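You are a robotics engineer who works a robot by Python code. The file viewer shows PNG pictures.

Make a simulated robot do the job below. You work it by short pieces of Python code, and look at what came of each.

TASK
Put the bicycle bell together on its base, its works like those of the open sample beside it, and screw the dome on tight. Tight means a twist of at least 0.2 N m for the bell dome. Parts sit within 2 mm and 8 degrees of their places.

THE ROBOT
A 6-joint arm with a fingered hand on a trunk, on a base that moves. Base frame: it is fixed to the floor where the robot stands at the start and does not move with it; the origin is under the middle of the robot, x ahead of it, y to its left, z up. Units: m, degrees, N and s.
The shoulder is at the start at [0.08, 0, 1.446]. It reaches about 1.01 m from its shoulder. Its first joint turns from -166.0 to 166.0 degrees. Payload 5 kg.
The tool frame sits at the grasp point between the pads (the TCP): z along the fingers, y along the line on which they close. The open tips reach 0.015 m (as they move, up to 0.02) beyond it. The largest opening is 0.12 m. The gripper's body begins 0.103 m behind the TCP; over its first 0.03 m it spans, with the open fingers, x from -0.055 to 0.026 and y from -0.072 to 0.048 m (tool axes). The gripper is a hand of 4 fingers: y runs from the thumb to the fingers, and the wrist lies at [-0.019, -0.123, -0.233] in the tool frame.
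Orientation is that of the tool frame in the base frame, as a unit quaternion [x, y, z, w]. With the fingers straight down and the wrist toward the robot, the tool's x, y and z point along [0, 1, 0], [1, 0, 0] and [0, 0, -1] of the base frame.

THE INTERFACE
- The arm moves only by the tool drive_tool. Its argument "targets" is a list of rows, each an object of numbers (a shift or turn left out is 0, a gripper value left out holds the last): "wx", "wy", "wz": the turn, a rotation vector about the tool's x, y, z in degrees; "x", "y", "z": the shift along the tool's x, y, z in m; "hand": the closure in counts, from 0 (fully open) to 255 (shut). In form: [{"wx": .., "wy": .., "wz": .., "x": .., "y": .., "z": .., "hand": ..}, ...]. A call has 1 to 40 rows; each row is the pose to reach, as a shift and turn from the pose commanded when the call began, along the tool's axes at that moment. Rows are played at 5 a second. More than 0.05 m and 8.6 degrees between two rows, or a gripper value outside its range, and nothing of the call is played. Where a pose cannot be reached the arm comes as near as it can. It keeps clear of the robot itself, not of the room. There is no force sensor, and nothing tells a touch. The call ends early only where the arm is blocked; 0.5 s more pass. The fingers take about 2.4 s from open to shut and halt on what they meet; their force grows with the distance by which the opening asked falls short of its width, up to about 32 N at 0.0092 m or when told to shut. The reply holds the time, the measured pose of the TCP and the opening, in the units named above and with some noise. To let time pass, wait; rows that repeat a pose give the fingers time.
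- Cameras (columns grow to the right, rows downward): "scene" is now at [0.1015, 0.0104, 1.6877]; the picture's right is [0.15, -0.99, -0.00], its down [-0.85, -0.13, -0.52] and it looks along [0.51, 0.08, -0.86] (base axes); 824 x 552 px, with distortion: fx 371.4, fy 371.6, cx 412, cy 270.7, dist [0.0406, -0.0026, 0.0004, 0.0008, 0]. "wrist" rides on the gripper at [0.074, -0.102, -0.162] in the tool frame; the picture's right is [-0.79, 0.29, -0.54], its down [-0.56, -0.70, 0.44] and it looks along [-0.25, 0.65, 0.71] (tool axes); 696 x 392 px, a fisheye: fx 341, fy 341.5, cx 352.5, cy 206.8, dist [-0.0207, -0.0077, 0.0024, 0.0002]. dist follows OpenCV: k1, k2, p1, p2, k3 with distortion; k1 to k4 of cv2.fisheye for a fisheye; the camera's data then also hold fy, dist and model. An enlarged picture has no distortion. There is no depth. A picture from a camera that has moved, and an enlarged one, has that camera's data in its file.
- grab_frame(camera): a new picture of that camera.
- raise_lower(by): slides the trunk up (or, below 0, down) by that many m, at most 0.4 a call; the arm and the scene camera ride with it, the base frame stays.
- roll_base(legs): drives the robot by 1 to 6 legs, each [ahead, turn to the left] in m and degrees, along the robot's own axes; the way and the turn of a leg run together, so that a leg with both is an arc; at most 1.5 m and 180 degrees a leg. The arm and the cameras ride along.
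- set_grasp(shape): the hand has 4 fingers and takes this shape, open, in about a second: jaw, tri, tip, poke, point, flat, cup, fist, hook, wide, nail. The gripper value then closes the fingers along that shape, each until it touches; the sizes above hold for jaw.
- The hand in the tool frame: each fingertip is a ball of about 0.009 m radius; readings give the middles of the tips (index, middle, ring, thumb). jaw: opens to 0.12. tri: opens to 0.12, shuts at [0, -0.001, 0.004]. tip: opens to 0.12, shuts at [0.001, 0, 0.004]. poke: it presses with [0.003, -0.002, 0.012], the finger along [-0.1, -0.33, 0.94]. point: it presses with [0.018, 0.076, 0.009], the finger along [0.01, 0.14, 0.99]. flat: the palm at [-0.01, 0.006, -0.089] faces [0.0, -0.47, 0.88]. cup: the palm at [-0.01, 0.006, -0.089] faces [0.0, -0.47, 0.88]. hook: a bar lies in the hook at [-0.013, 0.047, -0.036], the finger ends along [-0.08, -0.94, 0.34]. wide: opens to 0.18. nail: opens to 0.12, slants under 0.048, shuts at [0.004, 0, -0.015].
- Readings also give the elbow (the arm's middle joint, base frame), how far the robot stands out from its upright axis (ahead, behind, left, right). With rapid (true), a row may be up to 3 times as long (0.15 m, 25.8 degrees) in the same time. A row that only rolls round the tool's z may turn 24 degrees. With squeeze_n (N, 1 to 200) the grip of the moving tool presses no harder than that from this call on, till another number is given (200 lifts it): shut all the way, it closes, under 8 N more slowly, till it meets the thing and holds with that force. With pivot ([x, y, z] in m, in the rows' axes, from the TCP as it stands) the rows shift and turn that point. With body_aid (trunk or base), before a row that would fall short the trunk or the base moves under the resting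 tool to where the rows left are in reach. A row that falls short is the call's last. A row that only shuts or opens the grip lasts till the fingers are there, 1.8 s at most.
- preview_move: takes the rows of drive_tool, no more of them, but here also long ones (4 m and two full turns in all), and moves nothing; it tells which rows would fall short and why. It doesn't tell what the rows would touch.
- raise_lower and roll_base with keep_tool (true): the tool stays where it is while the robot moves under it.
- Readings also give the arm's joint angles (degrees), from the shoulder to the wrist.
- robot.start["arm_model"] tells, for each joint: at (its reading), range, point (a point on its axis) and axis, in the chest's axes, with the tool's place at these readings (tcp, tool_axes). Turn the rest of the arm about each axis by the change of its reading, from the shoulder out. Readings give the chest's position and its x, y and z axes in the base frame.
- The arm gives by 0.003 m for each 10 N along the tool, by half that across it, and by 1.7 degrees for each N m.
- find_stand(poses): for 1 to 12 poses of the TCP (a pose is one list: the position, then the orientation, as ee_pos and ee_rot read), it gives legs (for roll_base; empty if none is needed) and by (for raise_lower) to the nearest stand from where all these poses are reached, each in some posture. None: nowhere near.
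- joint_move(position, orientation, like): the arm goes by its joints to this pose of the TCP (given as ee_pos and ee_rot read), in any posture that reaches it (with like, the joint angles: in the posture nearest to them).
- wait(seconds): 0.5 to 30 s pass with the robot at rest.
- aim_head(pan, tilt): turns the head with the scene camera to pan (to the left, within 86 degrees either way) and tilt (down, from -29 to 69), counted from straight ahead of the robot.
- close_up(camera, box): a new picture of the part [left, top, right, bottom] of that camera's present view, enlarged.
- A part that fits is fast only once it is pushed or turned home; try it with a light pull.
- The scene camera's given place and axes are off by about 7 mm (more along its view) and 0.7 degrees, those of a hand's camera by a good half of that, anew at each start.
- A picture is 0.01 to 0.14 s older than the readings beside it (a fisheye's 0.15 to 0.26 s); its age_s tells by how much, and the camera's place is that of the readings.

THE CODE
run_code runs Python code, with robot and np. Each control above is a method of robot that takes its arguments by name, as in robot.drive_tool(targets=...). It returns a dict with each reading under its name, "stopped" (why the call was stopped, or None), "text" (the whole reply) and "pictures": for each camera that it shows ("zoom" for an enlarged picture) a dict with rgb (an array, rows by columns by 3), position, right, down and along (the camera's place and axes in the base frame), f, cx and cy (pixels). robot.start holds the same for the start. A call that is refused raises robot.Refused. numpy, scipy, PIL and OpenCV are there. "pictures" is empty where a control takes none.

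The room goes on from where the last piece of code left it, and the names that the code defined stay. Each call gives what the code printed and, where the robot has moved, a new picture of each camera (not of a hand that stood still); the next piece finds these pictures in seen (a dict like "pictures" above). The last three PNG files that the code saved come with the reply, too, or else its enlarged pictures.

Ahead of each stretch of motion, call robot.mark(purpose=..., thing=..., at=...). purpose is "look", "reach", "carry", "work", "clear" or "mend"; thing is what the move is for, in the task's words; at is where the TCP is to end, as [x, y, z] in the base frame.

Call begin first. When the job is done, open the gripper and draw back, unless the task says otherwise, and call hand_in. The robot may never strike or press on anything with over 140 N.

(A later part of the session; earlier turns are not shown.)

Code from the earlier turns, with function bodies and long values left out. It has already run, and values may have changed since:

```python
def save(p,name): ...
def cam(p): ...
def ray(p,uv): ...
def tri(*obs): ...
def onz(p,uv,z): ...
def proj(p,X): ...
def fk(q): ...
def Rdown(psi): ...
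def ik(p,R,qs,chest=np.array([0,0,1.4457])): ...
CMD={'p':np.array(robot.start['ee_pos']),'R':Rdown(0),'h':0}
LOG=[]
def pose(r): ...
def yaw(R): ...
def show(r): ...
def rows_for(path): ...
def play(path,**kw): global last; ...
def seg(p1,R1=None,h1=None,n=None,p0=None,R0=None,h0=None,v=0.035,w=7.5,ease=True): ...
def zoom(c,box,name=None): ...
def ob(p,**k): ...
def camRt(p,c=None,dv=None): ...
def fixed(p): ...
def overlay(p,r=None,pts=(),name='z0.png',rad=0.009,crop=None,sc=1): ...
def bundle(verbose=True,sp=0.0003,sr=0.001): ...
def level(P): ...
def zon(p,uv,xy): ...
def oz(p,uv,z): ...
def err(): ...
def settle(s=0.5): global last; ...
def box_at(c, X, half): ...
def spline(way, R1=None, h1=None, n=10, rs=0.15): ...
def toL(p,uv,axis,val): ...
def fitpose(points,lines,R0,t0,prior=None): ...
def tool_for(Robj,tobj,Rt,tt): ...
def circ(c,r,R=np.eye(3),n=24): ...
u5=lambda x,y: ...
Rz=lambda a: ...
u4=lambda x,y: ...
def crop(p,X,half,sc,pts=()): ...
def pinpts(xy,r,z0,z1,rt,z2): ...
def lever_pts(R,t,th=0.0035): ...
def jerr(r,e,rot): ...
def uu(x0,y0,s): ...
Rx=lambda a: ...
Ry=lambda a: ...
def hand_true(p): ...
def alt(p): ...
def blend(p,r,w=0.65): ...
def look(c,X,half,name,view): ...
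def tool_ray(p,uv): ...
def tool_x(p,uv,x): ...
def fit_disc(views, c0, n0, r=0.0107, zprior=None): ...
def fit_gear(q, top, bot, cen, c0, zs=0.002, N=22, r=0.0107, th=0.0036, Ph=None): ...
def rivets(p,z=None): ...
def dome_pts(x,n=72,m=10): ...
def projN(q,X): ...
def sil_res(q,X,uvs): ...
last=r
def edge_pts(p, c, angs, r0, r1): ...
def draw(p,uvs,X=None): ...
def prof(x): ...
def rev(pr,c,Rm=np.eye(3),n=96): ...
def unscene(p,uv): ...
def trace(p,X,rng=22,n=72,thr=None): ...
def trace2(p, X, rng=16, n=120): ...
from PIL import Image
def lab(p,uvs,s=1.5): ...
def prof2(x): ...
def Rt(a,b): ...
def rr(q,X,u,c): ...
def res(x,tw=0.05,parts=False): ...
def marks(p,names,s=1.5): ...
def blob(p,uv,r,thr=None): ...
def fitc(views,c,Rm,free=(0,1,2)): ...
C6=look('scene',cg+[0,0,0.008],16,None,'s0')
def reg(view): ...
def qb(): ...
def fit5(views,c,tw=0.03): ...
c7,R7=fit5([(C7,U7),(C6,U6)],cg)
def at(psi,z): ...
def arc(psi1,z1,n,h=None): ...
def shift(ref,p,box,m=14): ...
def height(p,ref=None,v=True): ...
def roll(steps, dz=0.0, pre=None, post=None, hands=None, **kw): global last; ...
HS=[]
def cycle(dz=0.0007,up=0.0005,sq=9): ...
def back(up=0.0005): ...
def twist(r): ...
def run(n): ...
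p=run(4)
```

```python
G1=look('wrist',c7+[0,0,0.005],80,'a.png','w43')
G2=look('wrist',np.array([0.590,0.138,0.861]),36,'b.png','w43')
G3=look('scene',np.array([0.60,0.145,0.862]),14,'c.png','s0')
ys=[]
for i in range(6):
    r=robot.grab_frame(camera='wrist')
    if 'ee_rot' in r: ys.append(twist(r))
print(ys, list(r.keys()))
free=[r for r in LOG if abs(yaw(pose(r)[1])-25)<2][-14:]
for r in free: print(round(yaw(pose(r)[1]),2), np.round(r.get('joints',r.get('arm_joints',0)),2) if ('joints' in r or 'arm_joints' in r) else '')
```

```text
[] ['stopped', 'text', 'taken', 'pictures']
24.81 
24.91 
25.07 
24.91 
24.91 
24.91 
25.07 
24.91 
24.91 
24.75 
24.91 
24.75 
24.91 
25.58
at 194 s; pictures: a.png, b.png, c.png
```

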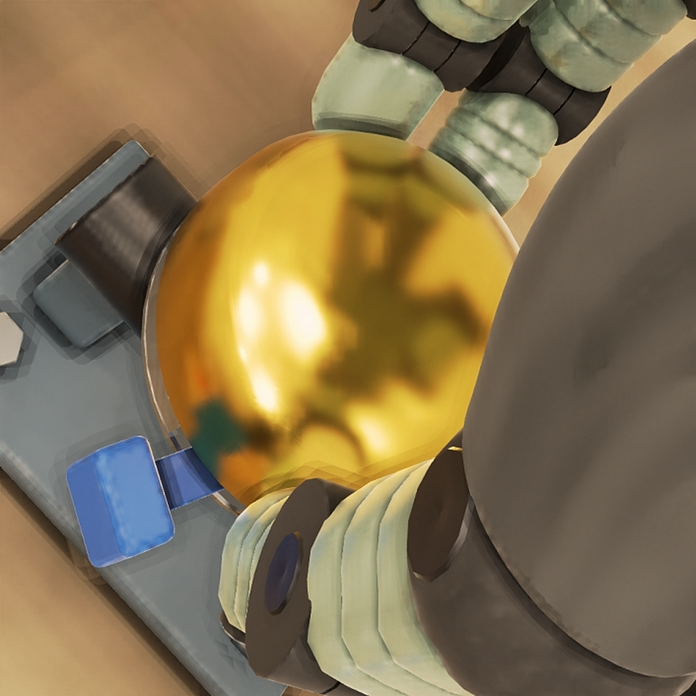

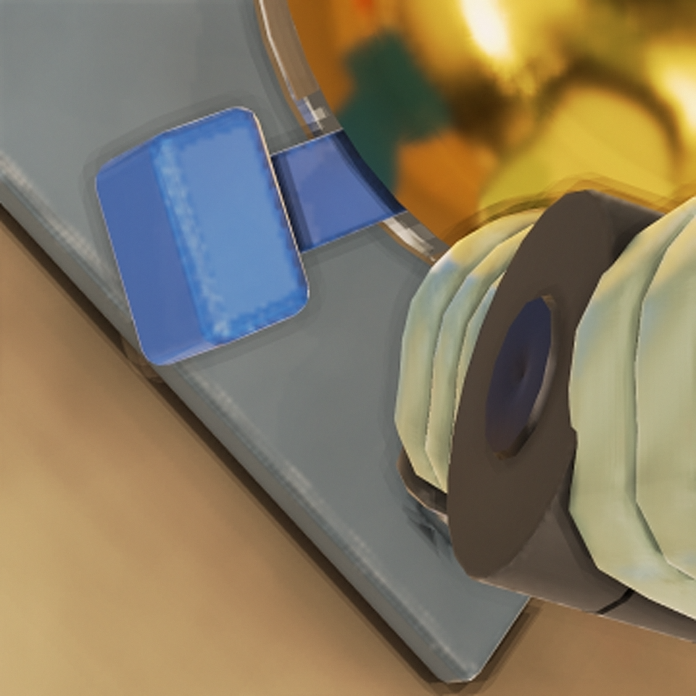

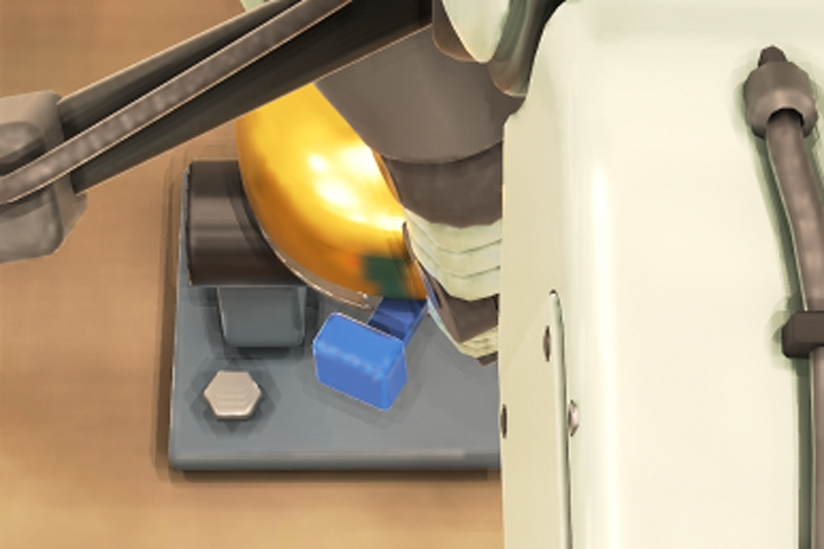

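```python
p0=CMD['p'].copy();Rr=CMD['R'].copy()
way=[p0+[0,0,0.008],p0+[0,0,0.022],p0+[-0.002,-0.002,0.042],p0+[-0.009,-0.012,0.066],p0+[-0.022,-0.032,0.089],p0+[-0.038,-0.058,0.108],p0+[-0.053,-0.083,0.121],p0+[-0.063,-0.100,0.128],p0+[-0.067,-0.107,0.130]]
hs=[100,95,80,62,44,26,10,0,0]
path=[(p0,Rr,100)]+[(w,Rr,h) for w,h in zip(way,hs)]
print(robot.preview_move(targets=rows_for(path))['text'])
robot.mark(purpose='clear',thing='bell dome',at=[float(v) for v in way[-1]])
play(path)
H1=look('scene',c7+[0,0,0.008],16,'a.png','s0');print(height(H1),HS[-1])
H2=look('scene',np.array([0.63,0.10,0.84]),45,'b.png','s0')
```

```text
every row is in reach
fingertips at the last pose, as now bent (base frame): [[0.584, 0.067, 0.996], [0.596, 0.047, 0.996], [0.572, 0.01, 1.079], [0.526, 0.023, 0.998]]
t 197.8 stop None pos [0.562  0.0434 0.9999] yaw 25.16 err mm [ 0.2  1.3 -0.3] rot err [ 0.1  -0.06  0.16] open 0.1151 chest [0.0005, 0.0003, 1.4452]
  tips [[0.011, 0.0673, 0.0044], [-0.011, 0.0696, 0.005], [-0.0328, -0.0076, -0.065], [0.0002, -0.0699, 0.0015]] q [4.0, 7.7, 0.0, 121.9, 17.2, -95.9, -22.2]
static [-1.81 -0.31] [-0.54 -0.29] top [0.16 3.18] highlights [0.75 2.81] [0.84 0.94 0.89 0.95]
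(np.float64(3.176857601798045), np.float64(2.8080105190951703)) (np.float64(2.929848100789772), np.float64(2.6752975715987075))
at 198 s; pictures: scene, wrist, a.png, b.png
```

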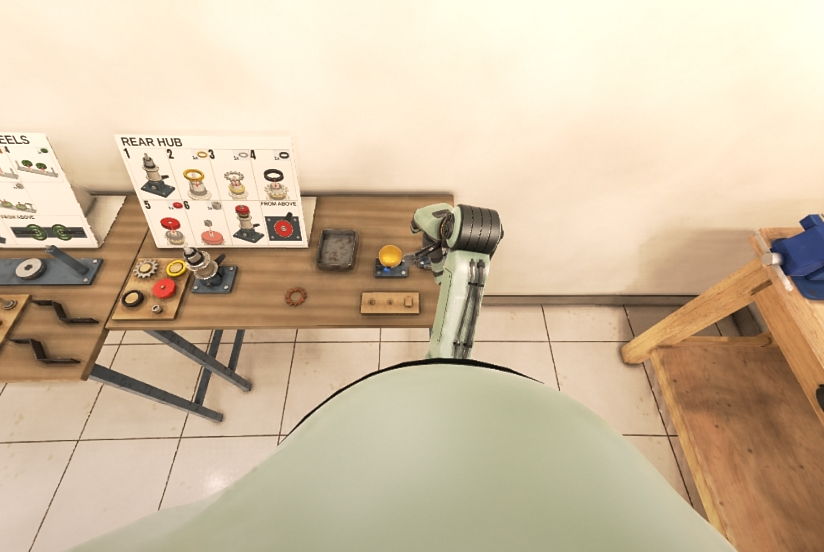

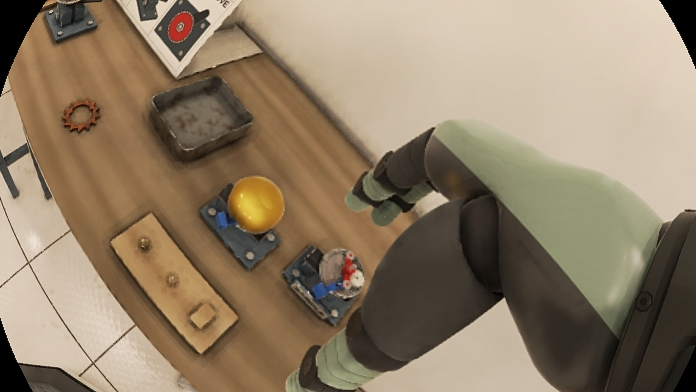

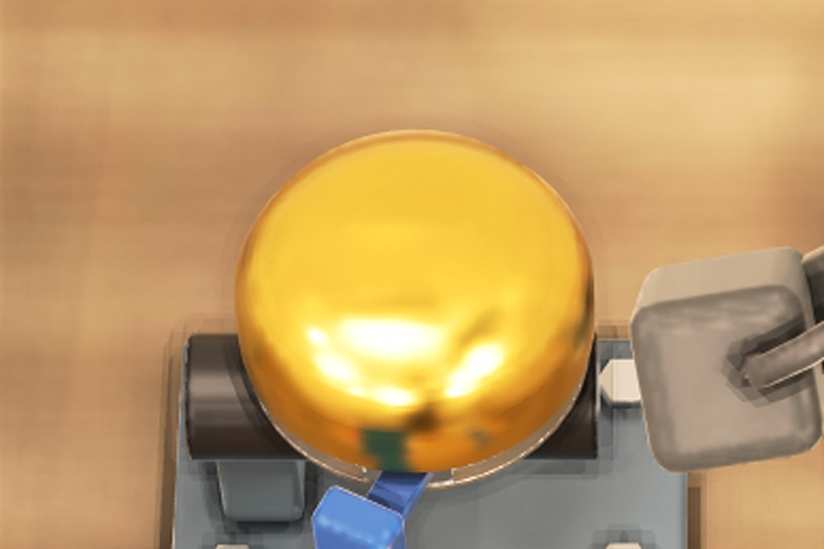

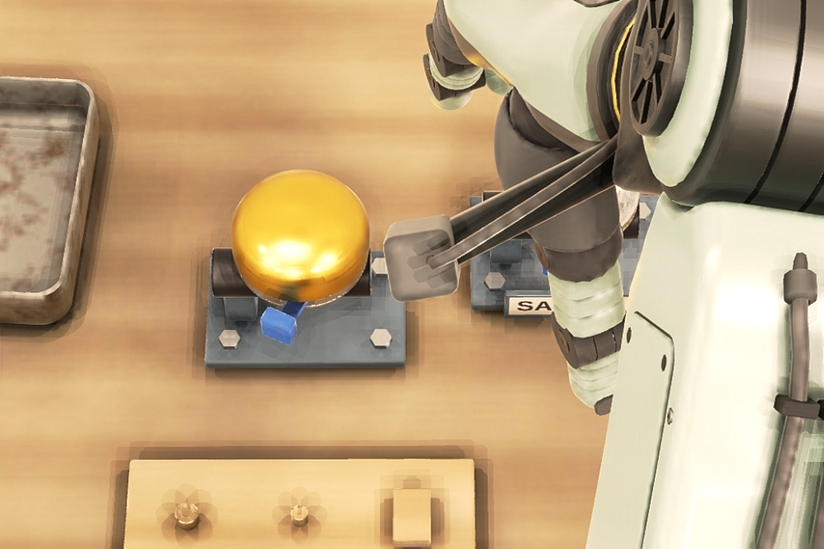

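```python
H3=look('wrist',np.array([0.615,0.148,0.855]),50,'a.png','w44');H4=look('wrist',np.array([0.645,0.09,0.85]),95,'b.png','w44')
print(shift(C6,H1,(305,480,400,530),6),shift(C6,H1,(200,465,300,530),6))
```

```text
(array([-0.2803,  0.6049]), 0.9309183359146118) (array([-0.1026,  0.3283]), 0.9335447549819946)
at 198 s; pictures: a.png, b.png
```

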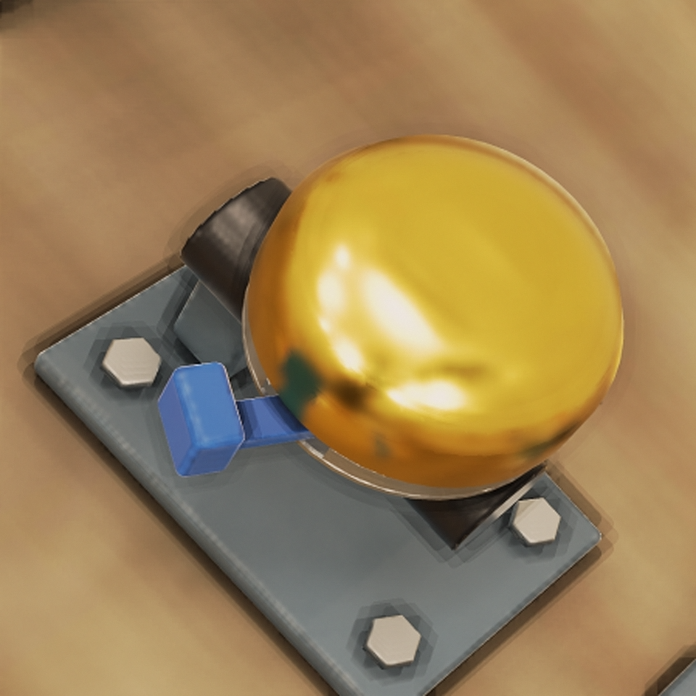

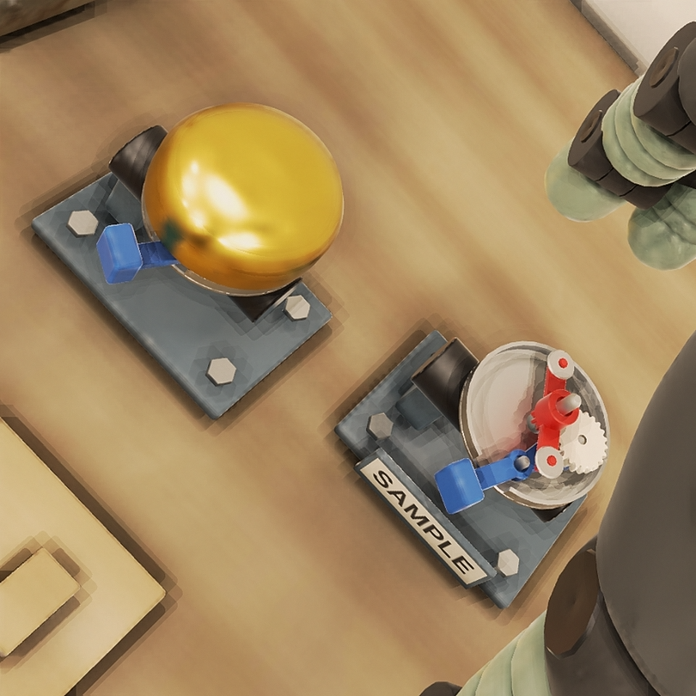

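Request:
hand_in()

```text
Handed in.
```

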